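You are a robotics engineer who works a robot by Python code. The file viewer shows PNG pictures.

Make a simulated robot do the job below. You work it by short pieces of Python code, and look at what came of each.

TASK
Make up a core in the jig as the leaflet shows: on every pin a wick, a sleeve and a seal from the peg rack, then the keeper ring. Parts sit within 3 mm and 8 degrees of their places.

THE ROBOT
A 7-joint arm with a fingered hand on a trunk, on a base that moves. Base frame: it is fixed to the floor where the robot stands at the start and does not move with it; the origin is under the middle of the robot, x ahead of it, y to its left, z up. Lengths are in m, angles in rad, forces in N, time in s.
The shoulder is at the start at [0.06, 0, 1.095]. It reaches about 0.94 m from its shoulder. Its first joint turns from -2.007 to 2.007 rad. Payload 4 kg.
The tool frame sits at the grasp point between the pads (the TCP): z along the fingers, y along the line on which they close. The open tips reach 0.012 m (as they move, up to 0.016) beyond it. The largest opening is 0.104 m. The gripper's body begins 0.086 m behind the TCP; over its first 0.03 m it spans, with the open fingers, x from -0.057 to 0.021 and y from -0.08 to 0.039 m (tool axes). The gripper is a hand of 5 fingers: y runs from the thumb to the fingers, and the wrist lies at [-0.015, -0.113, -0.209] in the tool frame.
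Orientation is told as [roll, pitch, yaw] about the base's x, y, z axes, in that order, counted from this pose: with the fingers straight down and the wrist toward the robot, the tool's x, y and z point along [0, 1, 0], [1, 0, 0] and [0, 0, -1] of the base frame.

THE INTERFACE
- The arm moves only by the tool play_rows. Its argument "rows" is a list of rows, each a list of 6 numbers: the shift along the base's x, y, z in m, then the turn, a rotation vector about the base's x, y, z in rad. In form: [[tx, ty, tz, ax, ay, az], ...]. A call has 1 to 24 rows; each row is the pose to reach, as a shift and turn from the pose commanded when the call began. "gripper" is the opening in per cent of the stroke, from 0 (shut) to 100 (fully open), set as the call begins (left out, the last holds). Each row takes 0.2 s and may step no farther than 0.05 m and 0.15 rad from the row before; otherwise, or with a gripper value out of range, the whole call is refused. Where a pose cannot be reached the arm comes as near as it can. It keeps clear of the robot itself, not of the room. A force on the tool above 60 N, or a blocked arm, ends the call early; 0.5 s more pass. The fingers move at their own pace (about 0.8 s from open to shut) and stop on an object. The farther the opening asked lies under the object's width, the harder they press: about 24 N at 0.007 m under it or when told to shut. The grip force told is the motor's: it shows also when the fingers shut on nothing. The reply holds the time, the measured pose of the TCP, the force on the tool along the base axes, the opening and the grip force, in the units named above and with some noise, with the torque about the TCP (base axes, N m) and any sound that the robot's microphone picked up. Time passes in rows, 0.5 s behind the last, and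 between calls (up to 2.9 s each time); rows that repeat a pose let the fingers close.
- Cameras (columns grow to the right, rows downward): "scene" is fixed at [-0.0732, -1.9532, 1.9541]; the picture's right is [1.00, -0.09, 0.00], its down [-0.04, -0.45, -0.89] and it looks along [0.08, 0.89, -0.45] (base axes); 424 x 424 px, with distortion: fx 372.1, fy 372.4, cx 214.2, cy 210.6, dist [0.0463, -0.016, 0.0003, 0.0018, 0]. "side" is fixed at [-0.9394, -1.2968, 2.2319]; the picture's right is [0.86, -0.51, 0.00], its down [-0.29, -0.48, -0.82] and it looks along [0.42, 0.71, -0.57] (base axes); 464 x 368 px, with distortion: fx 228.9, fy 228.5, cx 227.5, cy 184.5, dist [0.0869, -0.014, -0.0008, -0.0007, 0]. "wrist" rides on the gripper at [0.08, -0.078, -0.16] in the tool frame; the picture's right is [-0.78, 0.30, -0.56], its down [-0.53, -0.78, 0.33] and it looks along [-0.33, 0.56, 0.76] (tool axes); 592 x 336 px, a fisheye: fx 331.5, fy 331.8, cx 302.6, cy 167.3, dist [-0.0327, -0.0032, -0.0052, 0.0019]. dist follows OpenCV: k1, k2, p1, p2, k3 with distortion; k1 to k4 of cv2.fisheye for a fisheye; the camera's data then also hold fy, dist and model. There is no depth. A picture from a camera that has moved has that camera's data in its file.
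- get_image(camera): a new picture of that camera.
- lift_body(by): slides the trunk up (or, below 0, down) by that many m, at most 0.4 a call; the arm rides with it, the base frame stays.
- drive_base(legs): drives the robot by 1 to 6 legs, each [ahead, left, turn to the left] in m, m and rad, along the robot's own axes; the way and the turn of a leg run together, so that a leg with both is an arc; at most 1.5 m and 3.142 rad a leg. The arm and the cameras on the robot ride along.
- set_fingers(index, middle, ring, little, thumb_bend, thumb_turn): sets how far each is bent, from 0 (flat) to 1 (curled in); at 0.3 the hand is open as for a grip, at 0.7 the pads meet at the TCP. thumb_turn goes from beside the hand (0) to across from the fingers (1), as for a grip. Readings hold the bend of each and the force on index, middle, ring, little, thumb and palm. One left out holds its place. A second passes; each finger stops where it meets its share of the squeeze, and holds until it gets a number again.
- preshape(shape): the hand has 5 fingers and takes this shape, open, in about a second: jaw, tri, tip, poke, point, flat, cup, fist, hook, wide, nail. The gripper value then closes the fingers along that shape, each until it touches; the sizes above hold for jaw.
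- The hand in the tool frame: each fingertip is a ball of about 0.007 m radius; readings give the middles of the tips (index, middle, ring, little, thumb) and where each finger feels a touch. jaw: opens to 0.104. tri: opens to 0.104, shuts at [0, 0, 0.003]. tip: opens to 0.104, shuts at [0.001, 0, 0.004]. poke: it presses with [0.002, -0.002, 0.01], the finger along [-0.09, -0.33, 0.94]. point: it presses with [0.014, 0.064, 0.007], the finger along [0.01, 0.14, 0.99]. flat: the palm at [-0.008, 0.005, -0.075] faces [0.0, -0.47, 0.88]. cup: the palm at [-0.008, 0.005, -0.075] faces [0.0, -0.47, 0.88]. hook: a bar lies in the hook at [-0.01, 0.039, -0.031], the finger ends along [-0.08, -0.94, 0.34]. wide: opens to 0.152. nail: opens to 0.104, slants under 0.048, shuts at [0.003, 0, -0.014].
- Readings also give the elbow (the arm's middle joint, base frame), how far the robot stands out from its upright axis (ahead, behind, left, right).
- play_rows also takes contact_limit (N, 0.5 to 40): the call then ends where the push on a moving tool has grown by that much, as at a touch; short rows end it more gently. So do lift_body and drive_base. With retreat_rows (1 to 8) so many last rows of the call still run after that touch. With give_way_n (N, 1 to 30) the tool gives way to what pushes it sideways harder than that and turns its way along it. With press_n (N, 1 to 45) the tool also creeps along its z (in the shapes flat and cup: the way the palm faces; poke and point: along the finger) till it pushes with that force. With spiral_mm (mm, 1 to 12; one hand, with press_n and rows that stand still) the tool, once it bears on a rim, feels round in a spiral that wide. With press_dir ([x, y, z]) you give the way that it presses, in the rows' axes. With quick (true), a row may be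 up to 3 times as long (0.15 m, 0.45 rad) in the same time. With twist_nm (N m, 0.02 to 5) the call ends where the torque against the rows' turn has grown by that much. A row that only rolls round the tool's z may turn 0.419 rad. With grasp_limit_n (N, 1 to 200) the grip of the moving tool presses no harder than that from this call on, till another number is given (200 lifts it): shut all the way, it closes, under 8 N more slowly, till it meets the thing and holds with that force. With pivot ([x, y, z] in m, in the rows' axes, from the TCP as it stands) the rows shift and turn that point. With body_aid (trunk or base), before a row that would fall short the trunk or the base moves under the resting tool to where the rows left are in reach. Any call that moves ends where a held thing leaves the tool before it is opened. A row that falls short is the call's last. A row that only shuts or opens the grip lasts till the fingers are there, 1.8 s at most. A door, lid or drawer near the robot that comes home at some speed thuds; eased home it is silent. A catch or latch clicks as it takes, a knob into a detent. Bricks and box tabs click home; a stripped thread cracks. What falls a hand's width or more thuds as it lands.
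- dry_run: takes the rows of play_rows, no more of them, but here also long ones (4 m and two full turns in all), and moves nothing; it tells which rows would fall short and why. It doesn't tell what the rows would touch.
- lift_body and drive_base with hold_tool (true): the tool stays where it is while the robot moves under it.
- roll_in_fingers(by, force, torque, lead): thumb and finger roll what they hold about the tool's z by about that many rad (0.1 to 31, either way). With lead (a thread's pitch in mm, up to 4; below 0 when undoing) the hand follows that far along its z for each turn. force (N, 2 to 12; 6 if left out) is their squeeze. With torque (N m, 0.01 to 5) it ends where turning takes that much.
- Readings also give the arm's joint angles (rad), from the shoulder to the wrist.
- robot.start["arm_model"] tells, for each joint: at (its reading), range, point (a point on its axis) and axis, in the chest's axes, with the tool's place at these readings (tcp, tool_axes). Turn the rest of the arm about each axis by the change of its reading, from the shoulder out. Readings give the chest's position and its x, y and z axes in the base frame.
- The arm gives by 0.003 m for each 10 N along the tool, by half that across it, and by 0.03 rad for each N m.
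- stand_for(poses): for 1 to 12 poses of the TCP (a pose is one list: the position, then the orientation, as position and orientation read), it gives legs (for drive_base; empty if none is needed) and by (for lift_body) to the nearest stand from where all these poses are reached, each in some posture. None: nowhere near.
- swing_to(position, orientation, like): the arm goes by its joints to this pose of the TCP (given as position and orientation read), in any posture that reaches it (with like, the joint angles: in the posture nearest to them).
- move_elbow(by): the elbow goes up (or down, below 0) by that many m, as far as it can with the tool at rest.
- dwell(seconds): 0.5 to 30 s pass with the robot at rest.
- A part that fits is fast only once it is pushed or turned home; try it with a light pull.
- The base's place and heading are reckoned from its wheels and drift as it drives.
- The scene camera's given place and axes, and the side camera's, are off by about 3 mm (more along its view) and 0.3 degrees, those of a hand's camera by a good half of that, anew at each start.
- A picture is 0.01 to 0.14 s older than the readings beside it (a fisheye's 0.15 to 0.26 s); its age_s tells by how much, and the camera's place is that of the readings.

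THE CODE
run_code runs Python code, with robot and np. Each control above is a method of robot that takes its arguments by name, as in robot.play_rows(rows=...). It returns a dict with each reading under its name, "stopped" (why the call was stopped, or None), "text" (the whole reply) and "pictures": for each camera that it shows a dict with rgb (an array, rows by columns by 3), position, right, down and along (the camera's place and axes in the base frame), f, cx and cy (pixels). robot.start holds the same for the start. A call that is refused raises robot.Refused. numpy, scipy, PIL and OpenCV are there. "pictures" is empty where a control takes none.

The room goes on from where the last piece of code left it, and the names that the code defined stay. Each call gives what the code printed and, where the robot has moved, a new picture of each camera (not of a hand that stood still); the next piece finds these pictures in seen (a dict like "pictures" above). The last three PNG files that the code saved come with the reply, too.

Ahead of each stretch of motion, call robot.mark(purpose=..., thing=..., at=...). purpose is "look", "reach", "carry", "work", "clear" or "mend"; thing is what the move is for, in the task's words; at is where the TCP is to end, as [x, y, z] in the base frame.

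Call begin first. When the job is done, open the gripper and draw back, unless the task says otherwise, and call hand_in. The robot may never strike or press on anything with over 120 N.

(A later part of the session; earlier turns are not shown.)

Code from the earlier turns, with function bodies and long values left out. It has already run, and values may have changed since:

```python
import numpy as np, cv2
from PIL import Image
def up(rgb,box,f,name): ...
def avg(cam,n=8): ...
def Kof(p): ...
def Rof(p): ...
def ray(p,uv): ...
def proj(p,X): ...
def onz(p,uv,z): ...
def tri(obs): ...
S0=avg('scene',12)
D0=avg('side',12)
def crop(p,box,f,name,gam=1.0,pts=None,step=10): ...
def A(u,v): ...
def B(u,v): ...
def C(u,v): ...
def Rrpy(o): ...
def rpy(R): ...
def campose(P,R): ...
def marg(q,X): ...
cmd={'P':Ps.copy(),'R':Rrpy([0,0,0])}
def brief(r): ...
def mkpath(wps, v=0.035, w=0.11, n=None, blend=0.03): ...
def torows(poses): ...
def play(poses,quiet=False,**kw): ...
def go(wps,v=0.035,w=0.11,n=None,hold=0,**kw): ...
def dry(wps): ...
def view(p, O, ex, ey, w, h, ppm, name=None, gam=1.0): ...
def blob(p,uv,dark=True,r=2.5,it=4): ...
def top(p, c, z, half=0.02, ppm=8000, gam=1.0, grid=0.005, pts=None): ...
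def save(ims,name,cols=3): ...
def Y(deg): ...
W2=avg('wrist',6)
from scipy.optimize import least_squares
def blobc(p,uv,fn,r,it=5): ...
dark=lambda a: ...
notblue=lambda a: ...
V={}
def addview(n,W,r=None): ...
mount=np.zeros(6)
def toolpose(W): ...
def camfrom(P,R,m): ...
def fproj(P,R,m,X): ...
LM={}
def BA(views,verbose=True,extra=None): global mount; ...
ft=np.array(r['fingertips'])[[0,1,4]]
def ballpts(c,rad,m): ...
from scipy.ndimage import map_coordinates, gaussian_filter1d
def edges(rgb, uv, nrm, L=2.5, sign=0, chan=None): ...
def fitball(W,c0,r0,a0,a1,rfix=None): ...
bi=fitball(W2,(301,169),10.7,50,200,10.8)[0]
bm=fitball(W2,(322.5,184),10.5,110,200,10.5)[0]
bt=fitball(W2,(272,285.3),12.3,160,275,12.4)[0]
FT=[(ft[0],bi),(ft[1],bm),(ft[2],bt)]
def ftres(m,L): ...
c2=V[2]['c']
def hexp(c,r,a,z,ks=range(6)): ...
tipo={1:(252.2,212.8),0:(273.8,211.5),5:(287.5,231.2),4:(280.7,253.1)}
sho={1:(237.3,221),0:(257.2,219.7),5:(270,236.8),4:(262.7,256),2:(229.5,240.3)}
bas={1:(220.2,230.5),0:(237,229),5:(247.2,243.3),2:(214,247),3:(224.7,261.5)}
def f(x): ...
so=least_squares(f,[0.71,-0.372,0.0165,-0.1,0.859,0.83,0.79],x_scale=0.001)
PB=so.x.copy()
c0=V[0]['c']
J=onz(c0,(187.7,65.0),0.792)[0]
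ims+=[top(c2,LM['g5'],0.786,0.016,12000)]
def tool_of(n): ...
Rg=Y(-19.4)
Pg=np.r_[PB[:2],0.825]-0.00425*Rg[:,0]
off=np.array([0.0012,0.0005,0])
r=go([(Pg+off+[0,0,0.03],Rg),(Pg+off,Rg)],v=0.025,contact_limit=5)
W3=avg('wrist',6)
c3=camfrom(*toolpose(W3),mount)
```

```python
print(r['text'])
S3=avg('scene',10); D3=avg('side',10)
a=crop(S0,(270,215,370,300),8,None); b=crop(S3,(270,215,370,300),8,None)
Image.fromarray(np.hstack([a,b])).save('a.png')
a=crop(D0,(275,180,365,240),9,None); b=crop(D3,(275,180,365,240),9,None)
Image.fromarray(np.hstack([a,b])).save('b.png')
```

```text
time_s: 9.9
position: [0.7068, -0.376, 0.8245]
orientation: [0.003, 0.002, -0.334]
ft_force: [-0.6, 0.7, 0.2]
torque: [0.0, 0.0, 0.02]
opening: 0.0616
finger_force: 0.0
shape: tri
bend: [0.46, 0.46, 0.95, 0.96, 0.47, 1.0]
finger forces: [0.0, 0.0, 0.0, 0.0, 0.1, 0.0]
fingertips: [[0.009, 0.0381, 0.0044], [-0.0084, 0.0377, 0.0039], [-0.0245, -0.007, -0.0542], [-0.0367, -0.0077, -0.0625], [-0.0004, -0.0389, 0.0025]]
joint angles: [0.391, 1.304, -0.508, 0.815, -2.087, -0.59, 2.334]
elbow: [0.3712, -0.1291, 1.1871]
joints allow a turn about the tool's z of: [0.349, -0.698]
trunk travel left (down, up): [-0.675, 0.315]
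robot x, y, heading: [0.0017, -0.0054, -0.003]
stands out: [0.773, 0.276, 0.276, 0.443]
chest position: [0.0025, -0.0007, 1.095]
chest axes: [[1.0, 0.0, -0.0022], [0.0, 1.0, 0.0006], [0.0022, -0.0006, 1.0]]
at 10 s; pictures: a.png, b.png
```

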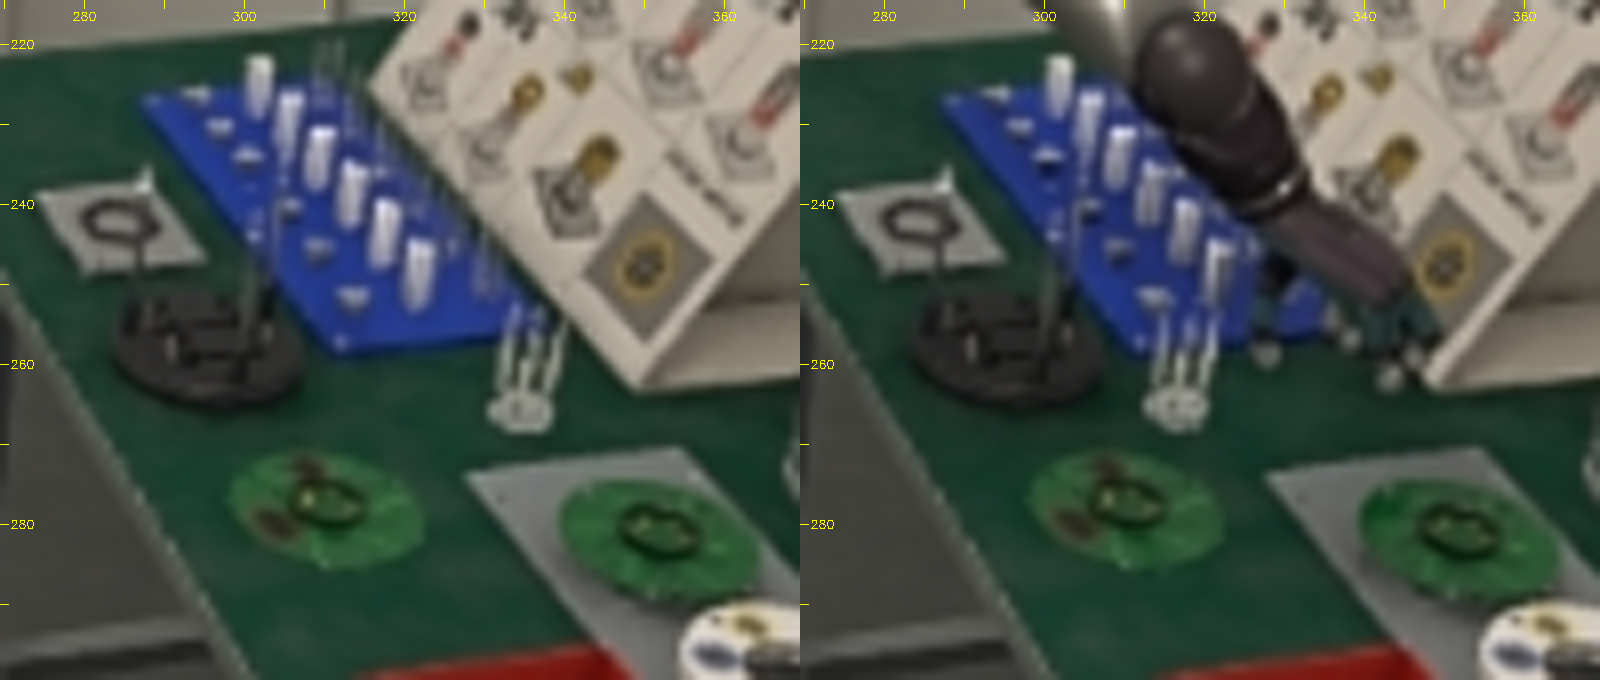

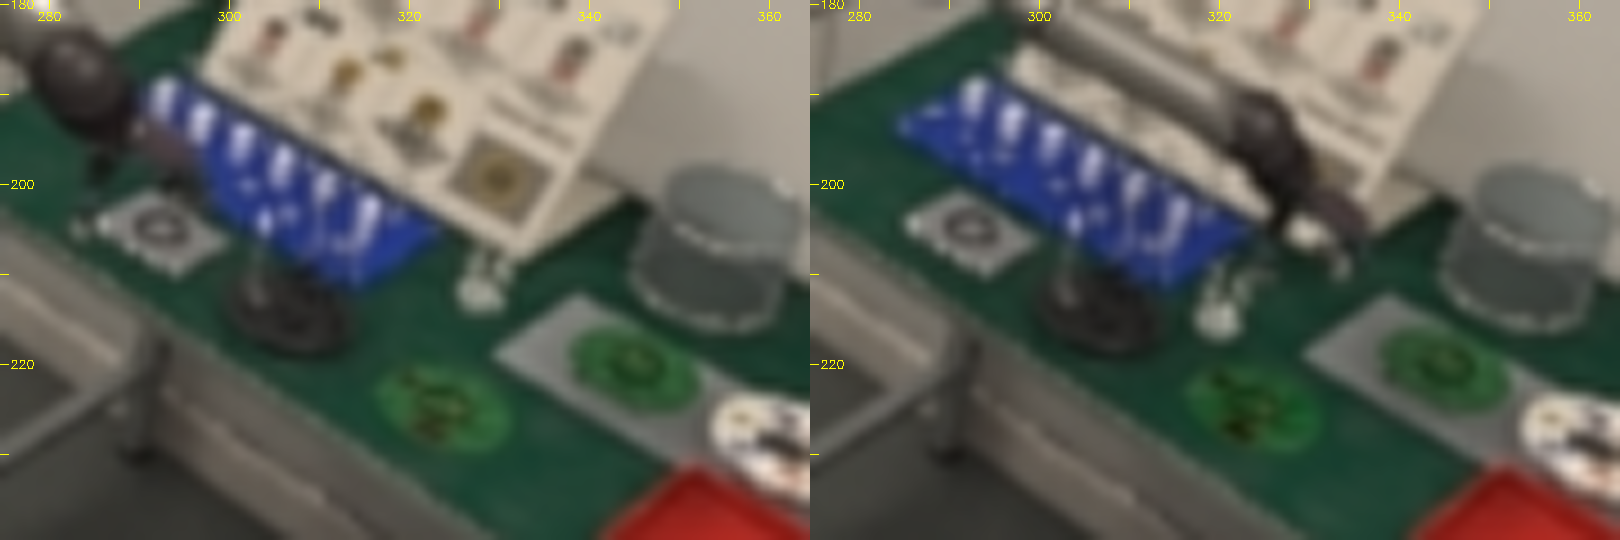

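```python
def cen(p,uv): return blobc(p,uv,lambda a:a[...,0],4.5)
a0=onz(S0,(334.5,265.8),0.785)[0]; a1=onz(S3,(316.7,265.2),0.785)[0]
b0=onz(D0,(327.8,212),0.785)[0]; b1=onz(D3,(319.8,215),0.785)[0]
print(a0,a1,b0,b1); NB=PB[:2]+(a1-a0)[:2]; print(NB,PB[:2]+(b1-b0)[:2])
o=V[3]['obs']
o['w5']=blobc(W3,(60.5,224),dark,6);o['s5']=blobc(W3,(69.3,321),dark,4.3);o['rBR']=blobc(W3,(135.5,135),notblue,7.5)
o['lc']=blobc(W3,(205.7,21.5),lambda a:a.mean(2),7);o['g5']=blobc(W3,(80.7,145),lambda a:a.mean(2),5.7);o['g4']=blobc(W3,(6.7,133),lambda a:a.mean(2),5);o['gs2']=blobc(W3,(363.8,307),lambda a:a.mean(2),4.5)
BA([0,1,2,3],extra=ftres); print(ftres(mount,None)*0.4)
print({k:np.round(v,4) for k,v in LM.items()})
print('posts',onz(V[0]['c'],[B(840,165),B(795,358),B(985,375)],0.922), tri([(V[0]['c'],B(840,165)),(V[1]['c'],(256.5,299))]))
Rh=Y(22)
wp=[([0.705,-0.375,0.885],None),([NB[0]+0.03,NB[1]-0.005,0.905],Y(8)),([NB[0],NB[1],0.90],Rh)]
wp[0]=(wp[0][0],Y(-14))
dry(wp)
robot.mark(purpose='mend',thing='pin base',at=[float(NB[0]),float(NB[1]),0.84])
r=go(wp,v=0.03)
W4=avg('wrist',6); addview(4,W4,r)
crop(W4,(190,180,310,290),10,'a.png',step=5)
```

```text
[ 0.7185 -0.3708  0.785 ] [ 0.6264 -0.3574  0.785 ] [ 0.7176 -0.3651  0.785 ] [ 0.6208 -0.3567  0.785 ]
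[ 0.6172 -0.3589] [ 0.6126 -0.3638]
0 [-0.6  0.   0.1 -1.2 -0.  -1.1] {'w5': [0.2, 0.1], 'w4': [-0.0, -0.2], 's5': [-0.0, 0.1], 's4': [-0.1, 0.1], 's3': [-0.1, -0.1], 'rFR': [0.0, 0.0], 'lc': [-0.0, 0.0], 'gs1': [0.4, 0.1], 't0': [-0.1, -0.1], 't1': [0.3, 0.1], 't2': [-0.2, -0.1], 't3': [-0.2, -0.1]}
1 [ 0.2 -1.3 -1.   1.8 -0.4 -0.1] {'s3': [0.1, 0.0], 'w4': [0.1, 0.3], 's4': [0.1, -0.1], 'w5': [0.1, 0.2], 's5': [0.1, -0.0], 'lc': [-0.1, 0.3], 'gs2': [-0.2, -0.0], 'g3': [-0.1, -0.1], 'g4': [-0.1, -0.2], 'g5': [-0.3, -0.4], 't0': [0.1, 0.0], 't1': [0.0, 0.0]}
2 [ 0.6  0.9 -0.   0.4  1.6 -0.4] {'w4': [-0.0, -0.1], 'w5': [0.0, 0.0], 's4': [-0.0, 0.0], 's5': [-0.0, -0.1], 'rBR': [-0.0, -0.0], 'rFR': [-0.0, -0.0], 'lc': [0.0, 0.1], 'gs1': [-0.2, -0.0], 'gs2': [0.1, 0.0], 'g3': [0.0, 0.1], 'g4': [-0.1, -0.0], 'g5': [0.1, -0.0], 't0': [-0.0, -0.0], 't1': [-0.1, -0.0], 't2': [0.1, 0.0], 't3': [0.1, 0.0]}
3 [-0.2  0.2  0.8 -1.5 -0.3  0.1] {'w5': [-0.1, -0.1], 's5': [-0.0, 0.1], 'rBR': [0.0, 0.0], 'lc': [0.0, -0.2], 'g5': [0.0, 0.2], 'g4': [0.2, 0.1], 'gs2': [-0.0, 0.0]}
mount [ 2.55 -1.2  -1.02  8.32  3.48  4.8 ] cost 35.42794407096676
[-0.3141 -0.2962 -1.109  -0.0309  1.9711  0.2121]
{'g3': array([ 0.7206, -0.1333,  0.791 ]), 'g4': array([ 0.7276, -0.1869,  0.7906]), 'g5': array([ 0.7334, -0.241 ,  0.7918]), 'gs1': array([ 0.7887, -0.4511,  0.7851]), 'gs2': array([ 0.6582, -0.4681,  0.7839]), 'lc': array([ 0.8189, -0.2923,  0.8366]), 'rBR': array([ 0.7541, -0.274 ,  0.7839]), 'rFR': array([ 0.6137, -0.291 ,  0.7871]), 's3': array([ 0.6252, -0.1321,  0.7981]), 's4': array([ 0.6284, -0.189 ,  0.798 ]), 's5': array([ 0.6333, -0.2538,  0.7983]), 't0': array([ 0.7198, -0.3581,  0.8581]), 't1': array([ 0.7276, -0.3741,  0.8575]), 't2': array([ 0.7172, -0.3883,  0.8585]), 't3': array([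 0.6998, -0.3871,  0.8581]), 'w4': array([ 0.6733, -0.1937,  0.8308]), 'w5': array([ 0.6797, -0.2475,  0.8311])}
posts [[ 0.5707 -0.2706  0.922 ]
 [ 0.4769 -0.2835  0.922 ]
 [ 0.5308 -0.3473  0.922 ]] (array([ 0.5686, -0.271 ,  0.9237]), [array([0.6, 0.3]), array([-1.,  0.])])
every row is in reach
fingertips at the last pose, as now bent (base frame): [[0.648, -0.337, 0.896], [0.655, -0.353, 0.896], [0.619, -0.385, 0.955], [0.622, -0.397, 0.962], [0.58, -0.374, 0.897]]
{'stopped': None, 'time_s': 12.3, 'position': [0.6163, -0.3593, 0.8984], 'orientation': [0.003, -0.001, 0.385], 'ft_force': [0.3, 0.1, -0.1], 'torque': [0.0, -0.01, 0.01], 'opening': 0.0616, 'finger_force': 0.1, 'finger forces': [0.0, 0.1, 0.0, 0.0, 0.0, 0.1]}
   joints allow a turn about the tool's z of [1.396, -0.698]
at 12 s; pictures: scene, wrist, side, a.png
```

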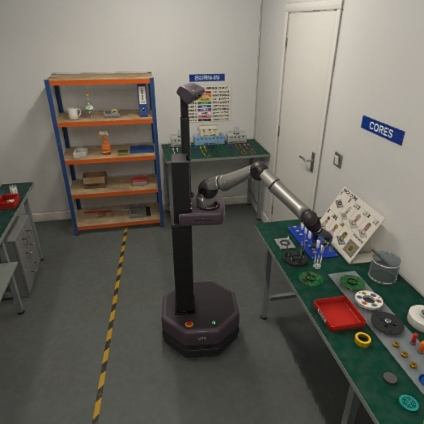

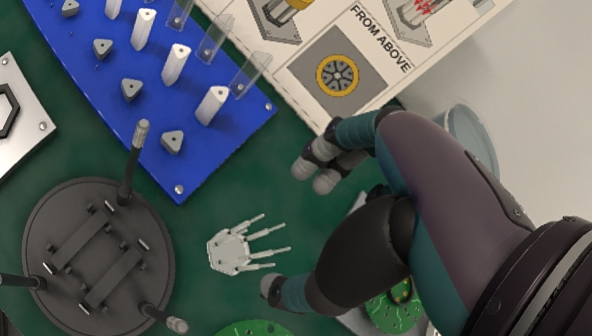

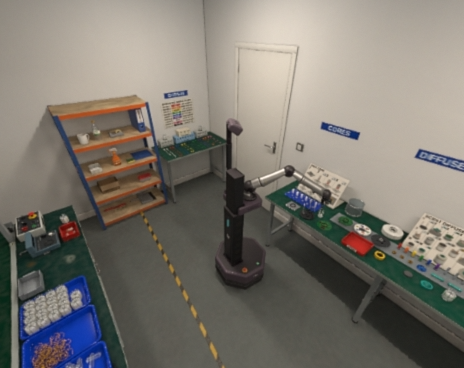

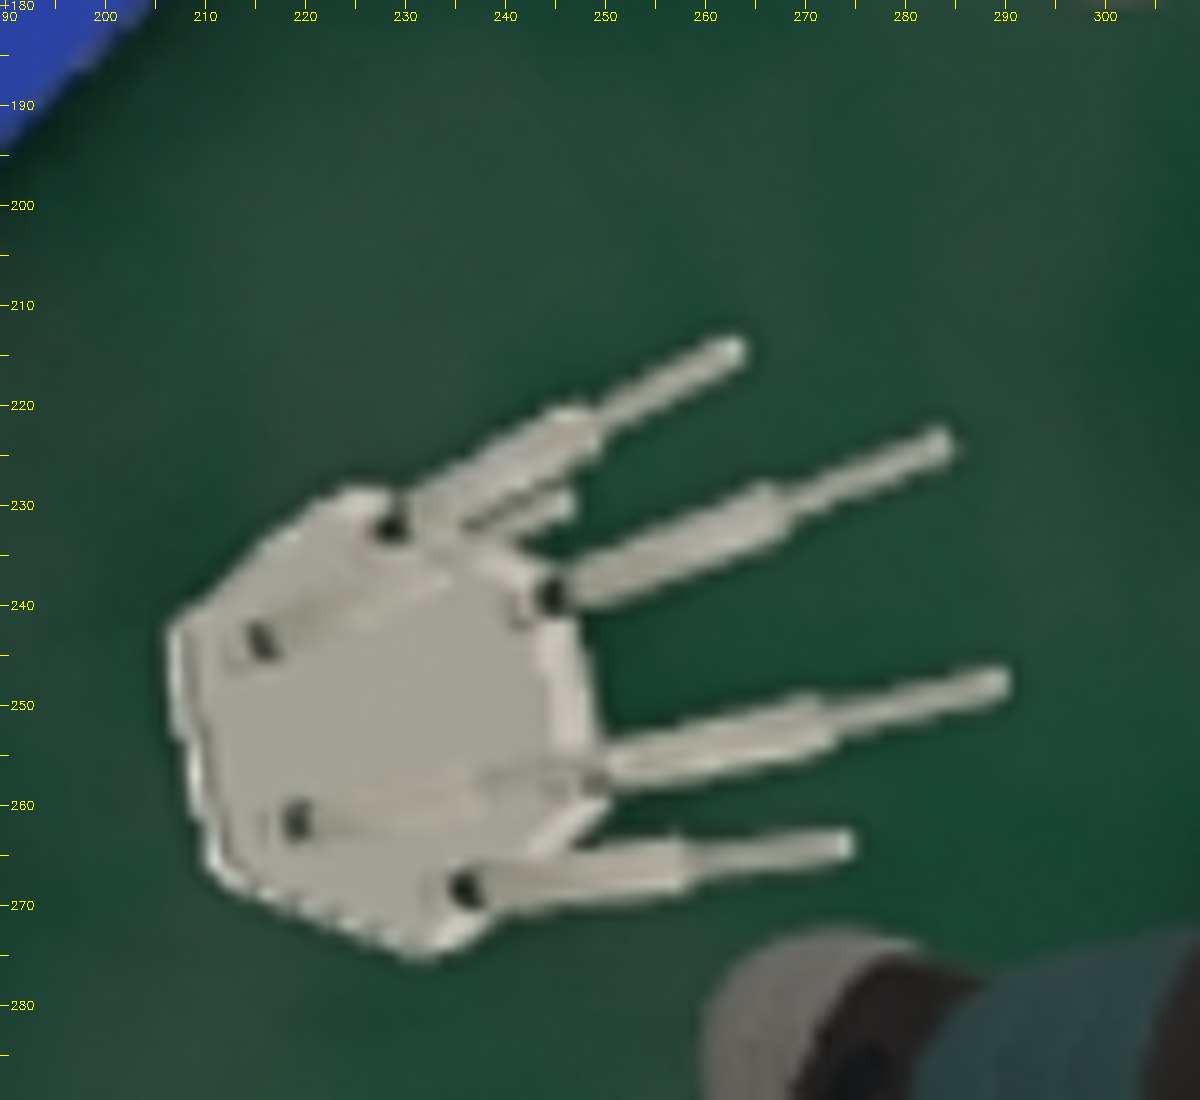

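```python
c4=camfrom(*toolpose(W4),mount)
crop(W4,(0,0,300,220),4.5,'a.png',pts=proj(c4,list(LM.values())),step=10)
def rad_px(c,X,r): return r/np.linalg.norm(X-c['position'])*331
bright=lambda a:a.mean(2)
KIND={'w':(dark,0.0033),'s':(dark,0.0028),'r':(notblue,0.0048),'g':(bright,0.0038),'l':(bright,0.0048)}
def autoobs(n,keys,c=None):
    W=V[n]['W']; c=c or camfrom(*toolpose(W),mount)
    for k in keys:
        fn,rr=KIND[k[0]]; uv=proj(c,LM[k])[0]; rp=max(rad_px(c,LM[k],rr),2.2)
        if uv[0]<rp or uv[1]<rp or uv[0]>591-rp or uv[1]>335-rp: continue
        V[n]['obs'][k]=blobc(W,uv,fn,rp,8); print(k,np.round(uv,1),np.round(V[n]['obs'][k]-uv,1),end='; ')
    print()
LM['s2']=onz(V[1]['c'],V[1]['obs']['s2'],0.798)[0]; LM['w3']=onz(V[1]['c'],V[1]['obs']['w3'],0.831)[0]
autoobs(4,['s2','s3','s4','s5','w3','w4','w5','rBR','rFR','lc','g3','g4','g5'])
```

```text
s3 [104.9  42.8] [-0.7 -1.5]; s4 [134.2  83.6] [-1.7 -1.7]; s5 [176.4 136.1] [ 1.4 -0. ]; w3 [149.7  11.3] [1.9 0.8]; w4 [183.9  48.3] [2.2 1.5]; code11:10: RuntimeWarning: divide by zero encountered in divide
  w=np.clip(((G-bg)/(pk-bg)-0.15)/0.7,0,1)*np.clip(r+.5-d,0,1)
code11:10: RuntimeWarning: invalid value encountered in divide
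  w=np.clip(((G-bg)/(pk-bg)-0.15)/0.7,0,1)*np.clip(r+.5-d,0,1)
Traceback (most recent call last):
  File "code17", line 15, in <module>
    autoobs(4,['s2','s3','s4','s5','w3','w4','w5','rBR','rFR','lc','g3','g4','g5'])
    ~~~~~~~^^^^^^^^^^^^^^^^^^^^^^^^^^^^^^^^^^^^^^^^^^^^^^^^^^^^^^^^^^^^^^^^^^^^^^^^
  File "code17", line 12, in autoobs
    V[n]['obs'][k]=blobc(W,uv,fn,rp,8); print(k,np.round(uv,1),np.round(V[n]['obs'][k]-uv,1),end='; ')
                   ~~~~~^^^^^^^^^^^^^^
  File "code11", line 6, in blobc
    x0,y0=int(round(u)),int(round(v)); k=int(np.ceil(r))+2
              ~~~~~^^^
ValueError: cannot convert float NaN to integer
at 12 s; pictures: a.png
```

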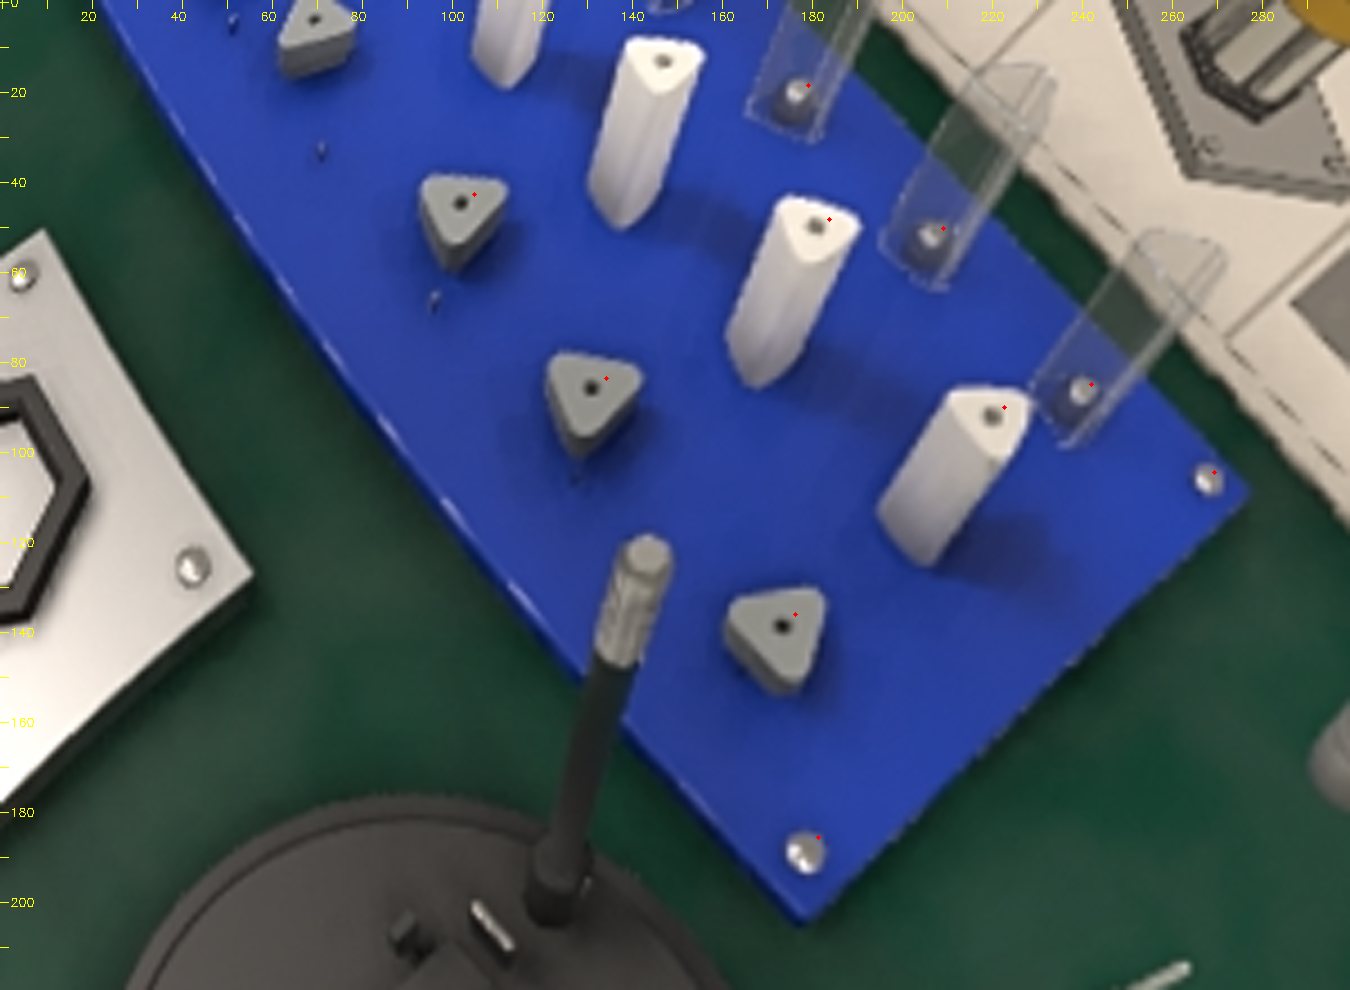

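```python
from scipy.ndimage import gaussian_filter
def findblob(W,uv,fn,rp,S=6):
    g=fn(W['rgb'].astype(float)); s_=rp*0.42
    d=gaussian_filter(g,s_)-gaussian_filter(g,s_*1.7)
    x0,y0=int(round(uv[0])),int(round(uv[1]))
    ys,xs=np.mgrid[max(y0-S,0):min(y0+S+1,336),max(x0-S,0):min(x0+S+1,592)]
    sc=np.where(np.hypot(xs-uv[0],ys-uv[1])<=S,d[ys,xs],-1e9); i=np.unravel_index(sc.argmax(),sc.shape)
    return blobc(W,(xs[i],ys[i]),fn,rp,6)
def autoobs(n,keys,c=None,shift=(0,0),S=3,verbose=True):
    W=V[n]['W']; c=c or camfrom(*toolpose(W),mount)
    for k in keys:
        fn,rr=KIND[k[0]]; uv=proj(c,LM[k])[0]+shift; rp=max(rad_px(c,LM[k],rr),2.2)
        if uv[0]<rp or uv[1]<rp or uv[0]>591-rp or uv[1]>335-rp: continue
        try: V[n]['obs'][k]=findblob(W,uv,fn,rp,S)
        except Exception as e: continue
        if verbose: print(k,np.round(V[n]['obs'][k]-uv,1),end='; ')
    if verbose: print()
V[4]['obs']={}
autoobs(4,['s2','s3','s4','s5','w3','w4','w5','rBR','rFR','lc','g3','g4','g5'],shift=(-2.5,2))
V[4]['obs']['s2']=blobc(W4,(69.3,3.7),dark,2.7)
jfn=lambda a:np.abs(a.mean(2)-np.median(a.mean(2)))
V[4]['obs'].update(jBR=np.array([42.4,125.4]),jc1=np.array([56,126.6]),jc0=np.array([9.3,50.3]))
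V[0]['obs'].update(jBR=np.array([221.6,65.8]),jc1=np.array([229.7,64.5]))
del V[4]['obs']['jc0']
BA([0,1,2,3,4],extra=ftres); print(ftres(mount,None)*0.4)
print({k:np.round(v,4) for k,v in LM.items()})
c4=V[4]['c']
print('posts',tri([(V[0]['c'],B(840,165)),(V[1]['c'],(256.5,299)),(c4,(143.3,122.5))]),tri([(V[0]['c'],B(985,375)),(c4,(183,327))]))
def fitbase(c,tipo,x0,ztip):
    def f(x): return (proj(c,hexp(x[:2],x[3],x[2],ztip,tipo.keys()))-np.array(list(tipo.values()))).ravel()
    so=least_squares(f,x0,x_scale=0.001); print(so.x,np.degrees(so.x[2]),np.round(so.fun,1)); return so.x
zt=np.mean([LM['t%d'%i][2] for i in range(4)]); print(zt)
PB2=fitbase(c4,{1:(262.6,214.6),0:(283.3,223.8),5:(289,247.6),4:(273.3,264),2:(245.5,229.8)},[NB[0],NB[1],0,0.0173],zt)
```

```text
s2 [-0.2  0.1]; s3 [-0.5 -0.1]; s4 [-0.7  0.1]; s5 [-0.4  0.6]; w3 [-0.3 -0.2]; w4 [-0.5 -0.4]; w5 [-0.3  0.1]; rBR [ 1.2 -0.5]; rFR [-0.4  1.3]; lc [ 1.5 -0.7]; g3 [ 0.2 -0.8]; g4 [-0.1 -0.4]; g5 [ 0.6 -0.5]; 
0 [-0.9 -0.   0.2 -1.3 -0.  -1.7] {'w5': [0.2, 0.1], 'w4': [-0.0, -0.2], 's5': [0.0, 0.1], 's4': [-0.1, 0.1], 's3': [-0.1, -0.1], 'rFR': [0.0, 0.2], 'lc': [-0.0, -0.0], 'gs1': [0.4, 0.1], 't0': [-0.1, -0.1], 't1': [0.3, 0.1], 't2': [-0.2, -0.1], 't3': [-0.2, -0.1], 'jBR': [-0.0, -0.1], 'jc1': [-0.0, -0.0]}
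1 [-0.2 -1.4 -0.9  1.4 -0.1  0. ] {'s2': [-0.0, 0.1], 'w3': [-0.0, 0.0], 's3': [0.1, -0.0], 'w4': [0.1, 0.2], 's4': [0.1, -0.1], 'w5': [0.1, 0.2], 's5': [0.1, -0.0], 'lc': [-0.0, 0.2], 'gs2': [-0.2, -0.0], 'g3': [-0.0, -0.2], 'g4': [-0.2, -0.1], 'g5': [-0.2, -0.5], 't0': [0.1, 0.1], 't1': [0.0, 0.1]}
2 [ 0.2  0.8  0.2  0.3  2.1 -0.4] {'w4': [-0.1, -0.1], 'w5': [0.0, 0.0], 's4': [-0.1, 0.0], 's5': [-0.0, -0.1], 'rBR': [0.0, 0.0], 'rFR': [-0.0, 0.0], 'lc': [0.0, 0.1], 'gs1': [-0.2, -0.0], 'gs2': [0.1, 0.0], 'g3': [0.1, 0.1], 'g4': [-0.1, -0.0], 'g5': [0.1, -0.1], 't0': [-0.0, -0.0], 't1': [-0.1, -0.1], 't2': [0.1, 0.0], 't3': [0.1, 0.0]}
3 [-0.6  0.   1.  -1.9 -0.4  0.1] {'w5': [-0.1, -0.1], 's5': [-0.0, 0.1], 'rBR': [0.1, -0.0], 'lc': [0.0, -0.2], 'g5': [0.0, 0.2], 'g4': [0.2, 0.1], 'gs2': [-0.0, 0.0]}
4 [ 3.5  0.3 -0.4  1.  -0.1  0.1] {'s2': [0.0, -0.1], 's3': [-0.0, -0.0], 's4': [0.0, 0.0], 's5': [0.0, 0.0], 'w3': [0.0, -0.0], 'w4': [0.0, 0.1], 'w5': [0.1, 0.0], 'rBR': [-0.1, -0.1], 'rFR': [0.0, -0.1], 'lc': [-0.1, 0.0], 'g3': [-0.1, 0.0], 'g4': [0.2, -0.1], 'g5': [-0.0, 0.0], 'jBR': [0.0, 0.1], 'jc1': [0.0, 0.0]}
mount [ 2.33 -1.03 -0.79  8.31  3.48  5.36] cost 46.06318537618787
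[-0.462  -0.3879 -1.2283 -0.0856  1.6819  0.3068]
{'g3': array([ 0.7201, -0.1338,  0.791 ]), 'g4': array([ 0.7273, -0.1871,  0.79  ]), 'g5': array([ 0.7329, -0.2415,  0.7921]), 'gs1': array([ 0.7885, -0.4516,  0.7849]), 'gs2': array([ 0.6579, -0.4685,  0.784 ]), 'lc': array([ 0.8186, -0.2927,  0.8365]), 'rBR': array([ 0.7531, -0.2745,  0.7852]), 'rFR': array([ 0.6132, -0.2915,  0.7868]), 's3': array([ 0.625 , -0.1326,  0.7977]), 's4': array([ 0.628 , -0.1895,  0.798 ]), 's5': array([ 0.6329, -0.2543,  0.7982]), 't0': array([ 0.7196, -0.3585,  0.858 ]), 't1': array([ 0.7274, -0.3745,  0.8573]), 't2': array([ 0.717 , -0.3887,  0.8583]), 't3': array([ 0.6996, -0.3875,  0.8579]), 'w4': array([ 0.6729, -0.1941,  0.8308]), 'w5': array([ 0.6794, -0.2479,  0.831 ]), 's2': array([ 0.6158, -0.0593,  0.7963]), 'w3': array([ 0.6669, -0.14  ,  0.8299]), 'jBR': array([ 0.5386, -0.1742,  0.788 ]), 'jc1': array([ 0.5494, -0.1831,  0.7891])}
posts (array([ 0.5666, -0.2704,  0.9256]), [array([ 0.7, -0.3]), array([-1.3,  0.4]), array([0.4, 1.6])]) (array([ 0.5248, -0.3459,  0.9261]), [array([0.5, 0.4]), array([-1.1, -1.9])])
0.8578803847445762
[ 0.6152 -0.3615 -0.0165  0.0177] -0.9480311305520837 [-0.2 -0.1  0.1  0.1 -0.1  0.1  0.1 -0.1  0.   0. ]
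at 12 s; pictures: none, as the robot has not moved
```

```python
V[4]['obs'].update({'u%d'%k:np.array(v) for k,v in {1:(262.6,214.6),0:(283.3,223.8),5:(289,247.6),4:(273.3,264),2:(245.5,229.8)}.items()})
Rg=Y(44.0); Pg=np.r_[PB2[:2],0.828]-0.00425*Rg[:,0]
off=cmd['P']-V[4]['P']; print(off,rpy(V[4]['R'])); off[2]=0; off*=0.6
dry([(Pg+off,Rg)])
robot.mark(purpose='reach',thing='pin base',at=[float(x) for x in Pg])
r=go([(Pg+off+[0,0,0.035],Rg),(Pg+off,Rg)],v=0.02)
W5=avg('wrist',6); addview(5,W5,r)
print(Pg,toolpose(W5)[0],rpy(toolpose(W5)[1]))
c5=camfrom(*toolpose(W5),mount)
crop(W5,(230,150,370,300),8,'a.png',pts=np.vstack([proj(c5,hexp(PB2[:2],PB2[3],PB2[2],z)) for z in (zt,zt-0.0274,zt-0.068)]),step=5)
crop(W5,(0,0,330,336),3,'b.png',pts=proj(c5,list(LM.values())),step=10)
```

```text
[ 0.0012 -0.0002  0.0021] [0.0051 0.0015 0.3837]
every row is in reach
fingertips at the last pose, as now bent (base frame): [[0.639, -0.332, 0.824], [0.651, -0.345, 0.824], [0.63, -0.388, 0.883], [0.638, -0.397, 0.89], [0.59, -0.392, 0.825]]
{'stopped': None, 'time_s': 15.1, 'position': [0.6172, -0.3655, 0.8296], 'orientation': [0.005, 0.002, 0.77], 'ft_force': [0.1, 0.1, 0.5], 'torque': [0.02, -0.01, 0.03], 'opening': 0.0616, 'finger_force': 0.1, 'finger forces': [0.0, 0.0, 0.0, 0.0, 0.1, 0.1]}
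   joints allow a turn about the tool's z of [1.745, -0.175]
[ 0.6181 -0.3646  0.828 ] [ 0.6165 -0.365   0.8285] [0.0038 0.0032 0.7694]
at 15 s; pictures: scene, wrist, side, a.png, b.png
```

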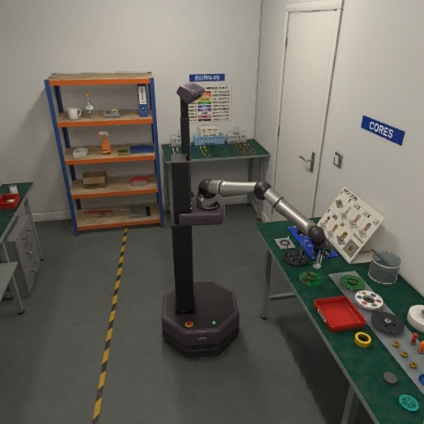

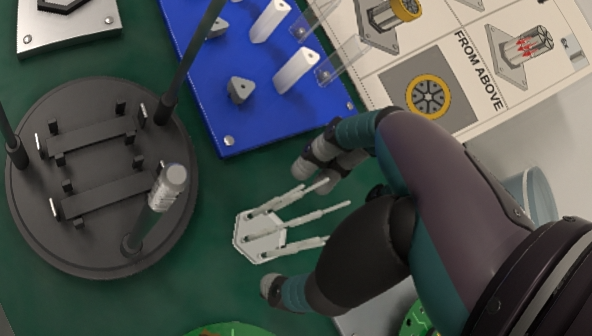

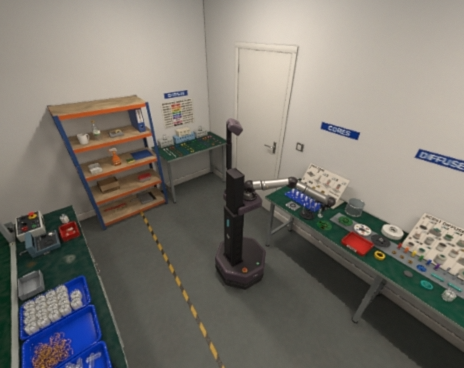

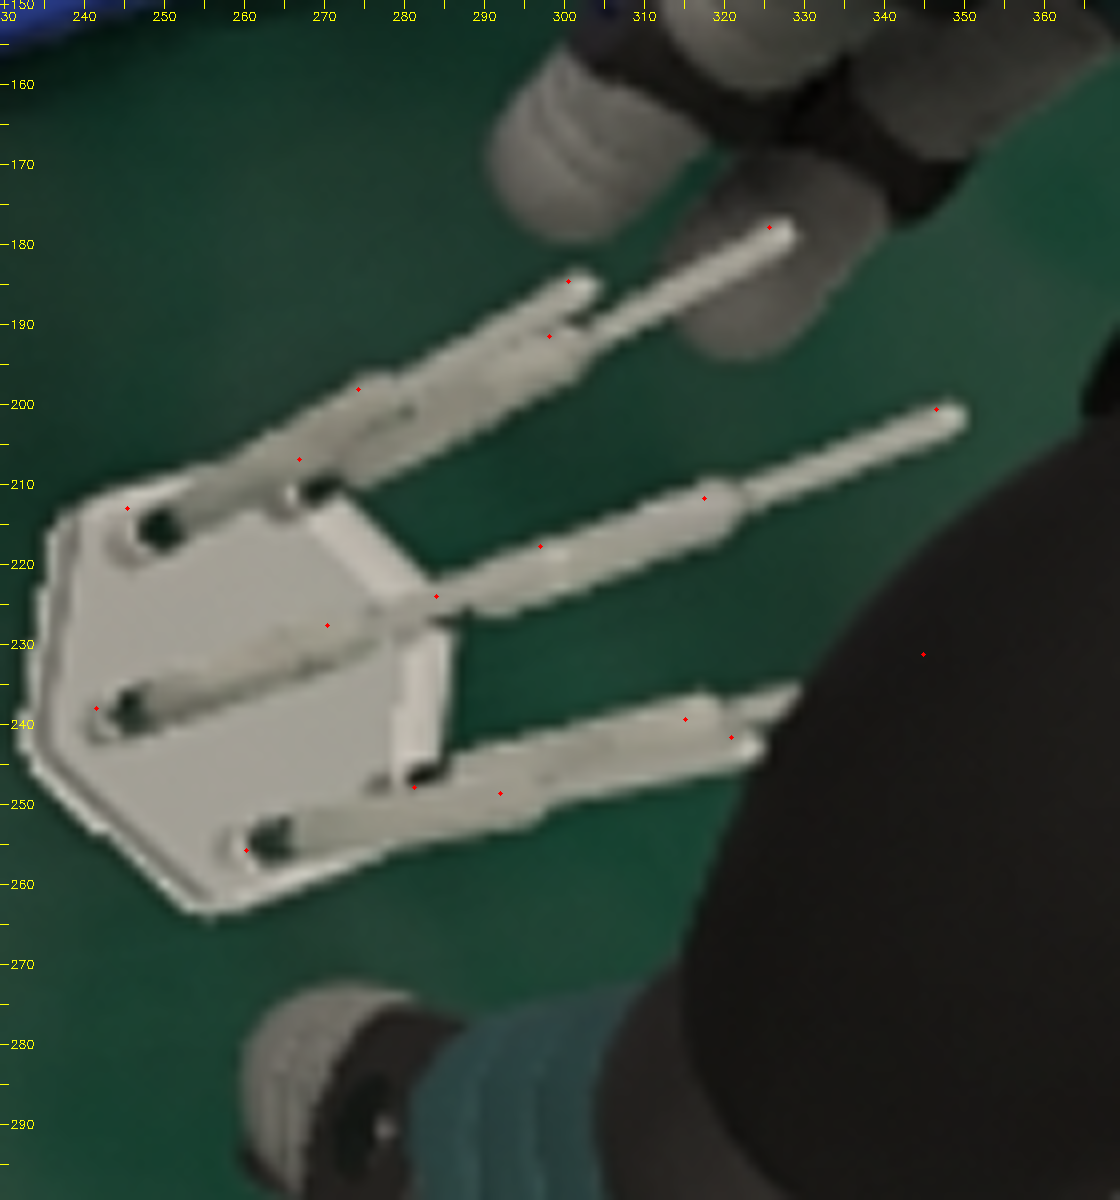

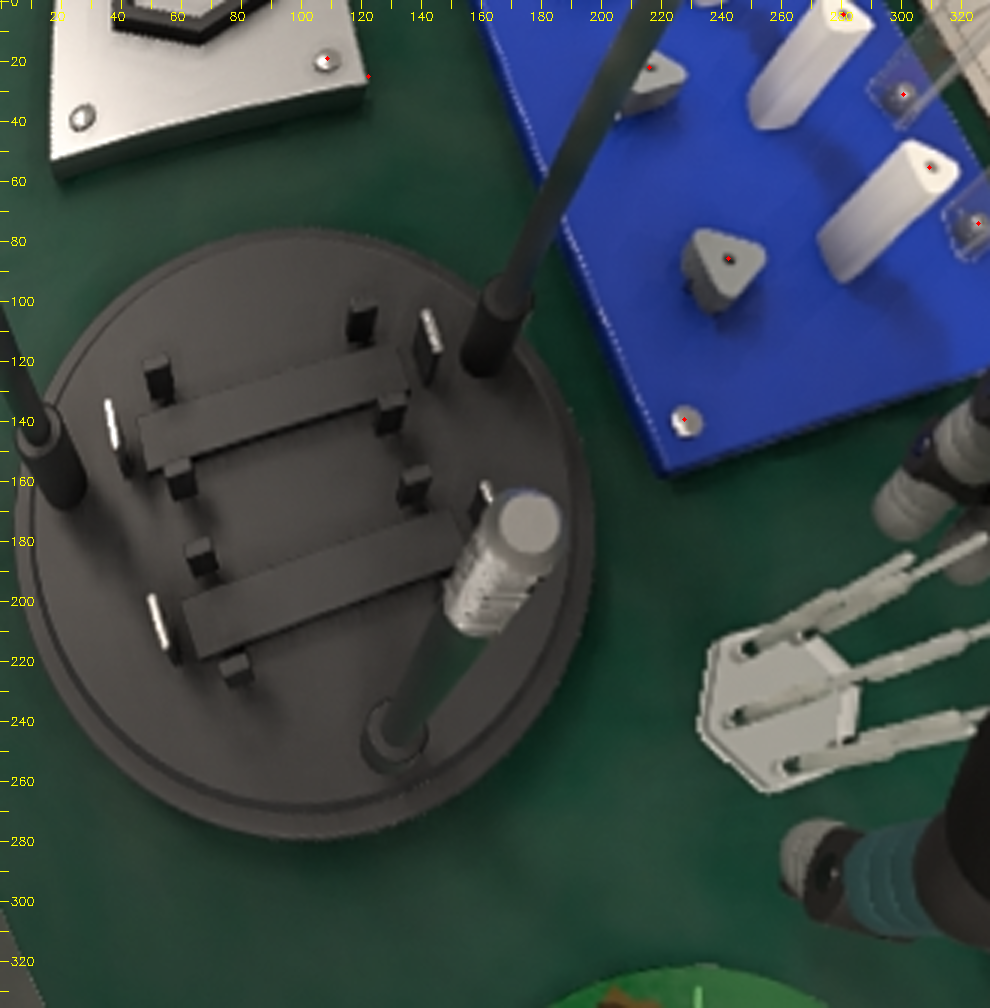

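```python
autoobs(5,['s5','w4','w5','rFR','lc','g4','g5','rBR'])
V[5]['obs'].update(jBR=np.array([108.5,19.3]),jc1=np.array([121.5,26.3]),jFR=np.array([27,38.5]),jc2=np.array([16.5,53]))
V[0]['obs'].update(jFR=np.array([204.3,99.0]),jc2=np.array([207.8,107.3]))
u5={2:(302.2,185.2),1:(326.8,178.9),0:(348.1,201.5),4:(322.9,242.8)}
V[5]['obs'].update({'u%d'%k:np.array(v) for k,v in u5.items()})
BA([0,1,2,3,4,5],extra=ftres); print(ftres(mount,None)*0.4)
print({k:np.round(v,4) for k,v in LM.items()})
c5=V[5]['c']
zt=np.mean([LM['u%d'%i][2] for i in (0,1,2,4)]); print(zt)
PB2=fitbase(c5,u5,PB2,zt)
fitbase(V[4]['c'],{1:(262.6,214.6),0:(283.3,223.8),5:(289,247.6),4:(273.3,264),2:(245.5,229.8)},PB2,zt)
print('pins in tool frame',(hexp(PB2[:2],PB2[3],PB2[2],0.8245)-V[5]['P'])@V[5]['R'])
```

```text
s5 [0.3 0.5]; w4 [ 0.5 -0.1]; w5 [ 0.8 -0.2]; rFR [1.  0.7]; lc [ 1.7 -0.8]; g4 [ 0.4 -0.7]; g5 [0.4 0.3]; rBR [ 1.7 -0.4]; 
0 [-0.9 -0.1  0.1 -2.1 -0.3 -1.7] {'w5': [0.2, 0.1], 'w4': [-0.0, -0.2], 's5': [-0.0, 0.2], 's4': [-0.1, 0.1], 's3': [-0.1, -0.0], 'rFR': [0.1, 0.1], 'lc': [0.0, -0.1], 'gs1': [0.4, 0.1], 't0': [-0.1, -0.1], 't1': [0.3, 0.1], 't2': [-0.2, -0.1], 't3': [-0.2, -0.1], 'jBR': [0.1, -0.1], 'jc1': [-0.1, 0.2], 'jFR': [-0.0, -0.3], 'jc2': [0.0, 0.2]}
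1 [-0.5 -1.8 -0.8  1.1 -0.1 -0.1] {'s2': [-0.0, 0.1], 'w3': [-0.0, 0.0], 's3': [0.1, -0.0], 'w4': [0.1, 0.2], 's4': [0.1, -0.1], 'w5': [0.1, 0.2], 's5': [0.0, 0.0], 'lc': [0.1, 0.2], 'gs2': [-0.2, -0.0], 'g3': [-0.0, -0.2], 'g4': [-0.2, -0.1], 'g5': [-0.4, -0.3], 't0': [0.1, 0.0], 't1': [0.0, 0.0]}
2 [0.2 0.6 0.5 0.2 2.2 0. ] {'w4': [-0.0, -0.1], 'w5': [-0.0, 0.1], 's4': [-0.1, 0.0], 's5': [-0.0, -0.1], 'rBR': [0.0, 0.1], 'rFR': [0.0, 0.0], 'lc': [-0.0, 0.2], 'gs1': [-0.1, -0.0], 'gs2': [0.2, 0.0], 'g3': [0.1, 0.1], 'g4': [-0.2, -0.0], 'g5': [0.1, -0.1], 't0': [-0.0, -0.0], 't1': [-0.1, -0.1], 't2': [0.1, 0.0], 't3': [0.1, 0.0]}
3 [-0.5 -0.   1.4 -1.7 -0.5  0.4] {'w5': [-0.2, -0.1], 's5': [-0.0, 0.0], 'rBR': [0.2, -0.0], 'lc': [0.0, -0.2], 'g5': [0.0, 0.2], 'g4': [0.1, 0.2], 'gs2': [-0.1, 0.0]}
4 [ 3.4  0.1 -0.2  0.2 -1.3  0.8] {'s2': [0.1, -0.1], 's3': [-0.0, -0.0], 's4': [0.0, -0.0], 's5': [-0.1, 0.1], 'w3': [0.0, -0.0], 'w4': [0.1, 0.1], 'w5': [0.1, 0.0], 'rBR': [0.0, -0.2], 'rFR': [0.1, -0.2], 'lc': [-0.0, -0.1], 'g3': [-0.1, 0.0], 'g4': [0.1, -0.1], 'g5': [-0.2, 0.3], 'jBR': [0.0, -0.1], 'jc1': [-0.0, 0.2], 'u1': [-0.3, -0.0], 'u0': [0.0, 0.0], 'u4': [0.1, 0.0], 'u2': [0.0, 0.0]}
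5 [ 0.2  0.7 -0.9  0.9  2.8 -2.1] {'s5': [0.1, -0.0], 'w4': [-0.1, -0.1], 'w5': [0.0, 0.1], 'rFR': [-0.2, -0.0], 'lc': [-0.2, 0.1], 'g4': [0.2, 0.3], 'g5': [0.2, -0.1], 'rBR': [-0.3, -0.1], 'jBR': [-0.1, 0.1], 'jc1': [0.2, -0.2], 'jFR': [-0.1, 0.1], 'jc2': [0.0, -0.1], 'u2': [-0.0, -0.0], 'u1': [0.2, 0.1], 'u0': [-0.0, -0.0], 'u4': [-0.1, -0.0]}
mount [ 1.88 -0.95 -0.57  7.31  4.28  3.68] cost 63.21322444687627
[-0.5919 -0.438  -1.289  -0.1361  1.6054  0.4773]
{'g3': array([ 0.7203, -0.1341,  0.7915]), 'g4': array([ 0.7274, -0.1873,  0.7905]), 'g5': array([ 0.7334, -0.2416,  0.7917]), 'gs1': array([ 0.7886, -0.4517,  0.785 ]), 'gs2': array([ 0.6581, -0.4685,  0.7841]), 'lc': array([ 0.8181, -0.2929,  0.8375]), 'rBR': array([ 0.753 , -0.2748,  0.7864]), 'rFR': array([ 0.6136, -0.2917,  0.7872]), 's3': array([ 0.6252, -0.1329,  0.7981]), 's4': array([ 0.6283, -0.1897,  0.7983]), 's5': array([ 0.6331, -0.2545,  0.7984]), 't0': array([ 0.7197, -0.3588,  0.8582]), 't1': array([ 0.7275, -0.3748,  0.8575]), 't2': array([ 0.7171, -0.389 ,  0.8585]), 't3': array([ 0.6997, -0.3878,  0.8581]), 'w4': array([ 0.6731, -0.1944,  0.8311]), 'w5': array([ 0.6795, -0.2482,  0.8314]), 's2': array([ 0.6161, -0.0596,  0.7968]), 'w3': array([ 0.6671, -0.1403,  0.8303]), 'jBR': array([ 0.539 , -0.1744,  0.7884]), 'jc1': array([ 0.5496, -0.1834,  0.7889]), 'jFR': array([ 0.4696, -0.183 ,  0.7888]), 'jc2': array([ 0.4614, -0.1943,  0.7878]), 'u0': array([ 0.6329, -0.362 ,  0.8582]), 'u1': array([ 0.6243, -0.3466,  0.8581]), 'u2': array([ 0.6062, -0.3462,  0.8593]), 'u4': array([ 0.6056, -0.3766,  0.8593])}
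0.8586939179513142
[ 0.615  -0.3616 -0.0166  0.0175] -0.9483216074327527 [-0.2  0.4  0.4 -0.2  0.  -0.1 -0.2 -0.1]
[ 0.615  -0.3616 -0.0168  0.0176] -0.9616986497908 [-0.2 -0.1  0.1  0.1 -0.1  0.1  0.1 -0.1  0.  -0. ]
pins in tool frame [[-0.0092  0.0129  0.003 ]
 [ 0.0077  0.0174  0.0031]
 [ 0.02    0.0051  0.0032]
 [ 0.0155 -0.0118  0.0033]
 [-0.0014 -0.0163  0.0032]
 [-0.0138 -0.004   0.003 ]]
at 15 s; pictures: none, as the robot has not moved
```

```python
P=cmd['P']+cmd['R']@np.array([-0.001,0.0005,0])
r=play([(P,cmd['R'])]*6,gripper=0,grasp_limit_n=6)
print(r['text'])
W6=avg('wrist',4); addview(6,W6,r)
crop(W6,(230,150,370,300),8,'a.png',step=5)
```

```text
{'stopped': None, 'time_s': 17.0, 'position': [0.618, -0.3639, 0.829], 'orientation': [0.005, 0.002, 0.77], 'ft_force': [0.6, 0.6, 0.2], 'torque': [-0.02, -0.01, 0.01], 'opening': 0.0291, 'finger_force': 5.7, 'finger forces': [2.8, 1.6, 0.0, 0.0, 4.9, 0.0]}
   mean force [0.17, -0.05, 0.04]
   touch [[0.0098, 0.0176, 0.0035], [-0.0075, 0.0128, 0.0036], None, None, [0.0002, -0.019, 0.0023]]
   joints allow a turn about the tool's z of [1.745, -0.175]
time_s: 17.0
position: [0.618, -0.3639, 0.829]
orientation: [0.005, 0.002, 0.77]
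ft_force: [0.6, 0.6, 0.2]
mean force: [0.17, -0.05, 0.04]
torque: [-0.02, -0.01, 0.01]
opening: 0.0291
finger_force: 5.7
shape: tri
bend: [0.58, 0.61, 0.96, 0.97, 0.57, 1.0]
finger forces: [2.8, 1.6, 0.0, 0.0, 4.9, 0.0]
fingertips: [[0.0097, 0.0223, 0.0038], [-0.0089, 0.0184, 0.0036], [-0.0246, -0.0067, -0.0557], [-0.0355, -0.0077, -0.0622], [0.0, -0.025, 0.0028]]
touch: [[0.0098, 0.0176, 0.0035], [-0.0075, 0.0128, 0.0036], -, -, [0.0002, -0.019, 0.0023]]
joint angles: [0.689, 1.361, -0.208, 0.604, -2.244, -1.278, 1.326]
elbow: [0.3248, -0.2194, 1.1685]
joints allow a turn about the tool's z of: [1.745, -0.175]
trunk travel left (down, up): [-0.675, 0.315]
robot x, y, heading: [0.0017, -0.0054, -0.003]
stands out: [0.679, 0.276, 0.276, 0.517]
chest position: [0.0025, -0.0007, 1.0958]
chest axes: [[1.0, 0.0, -0.0019], [0.0, 1.0, 0.001], [0.0019, -0.001, 1.0]]
at 17 s; pictures: scene, wrist, side, a.png
```

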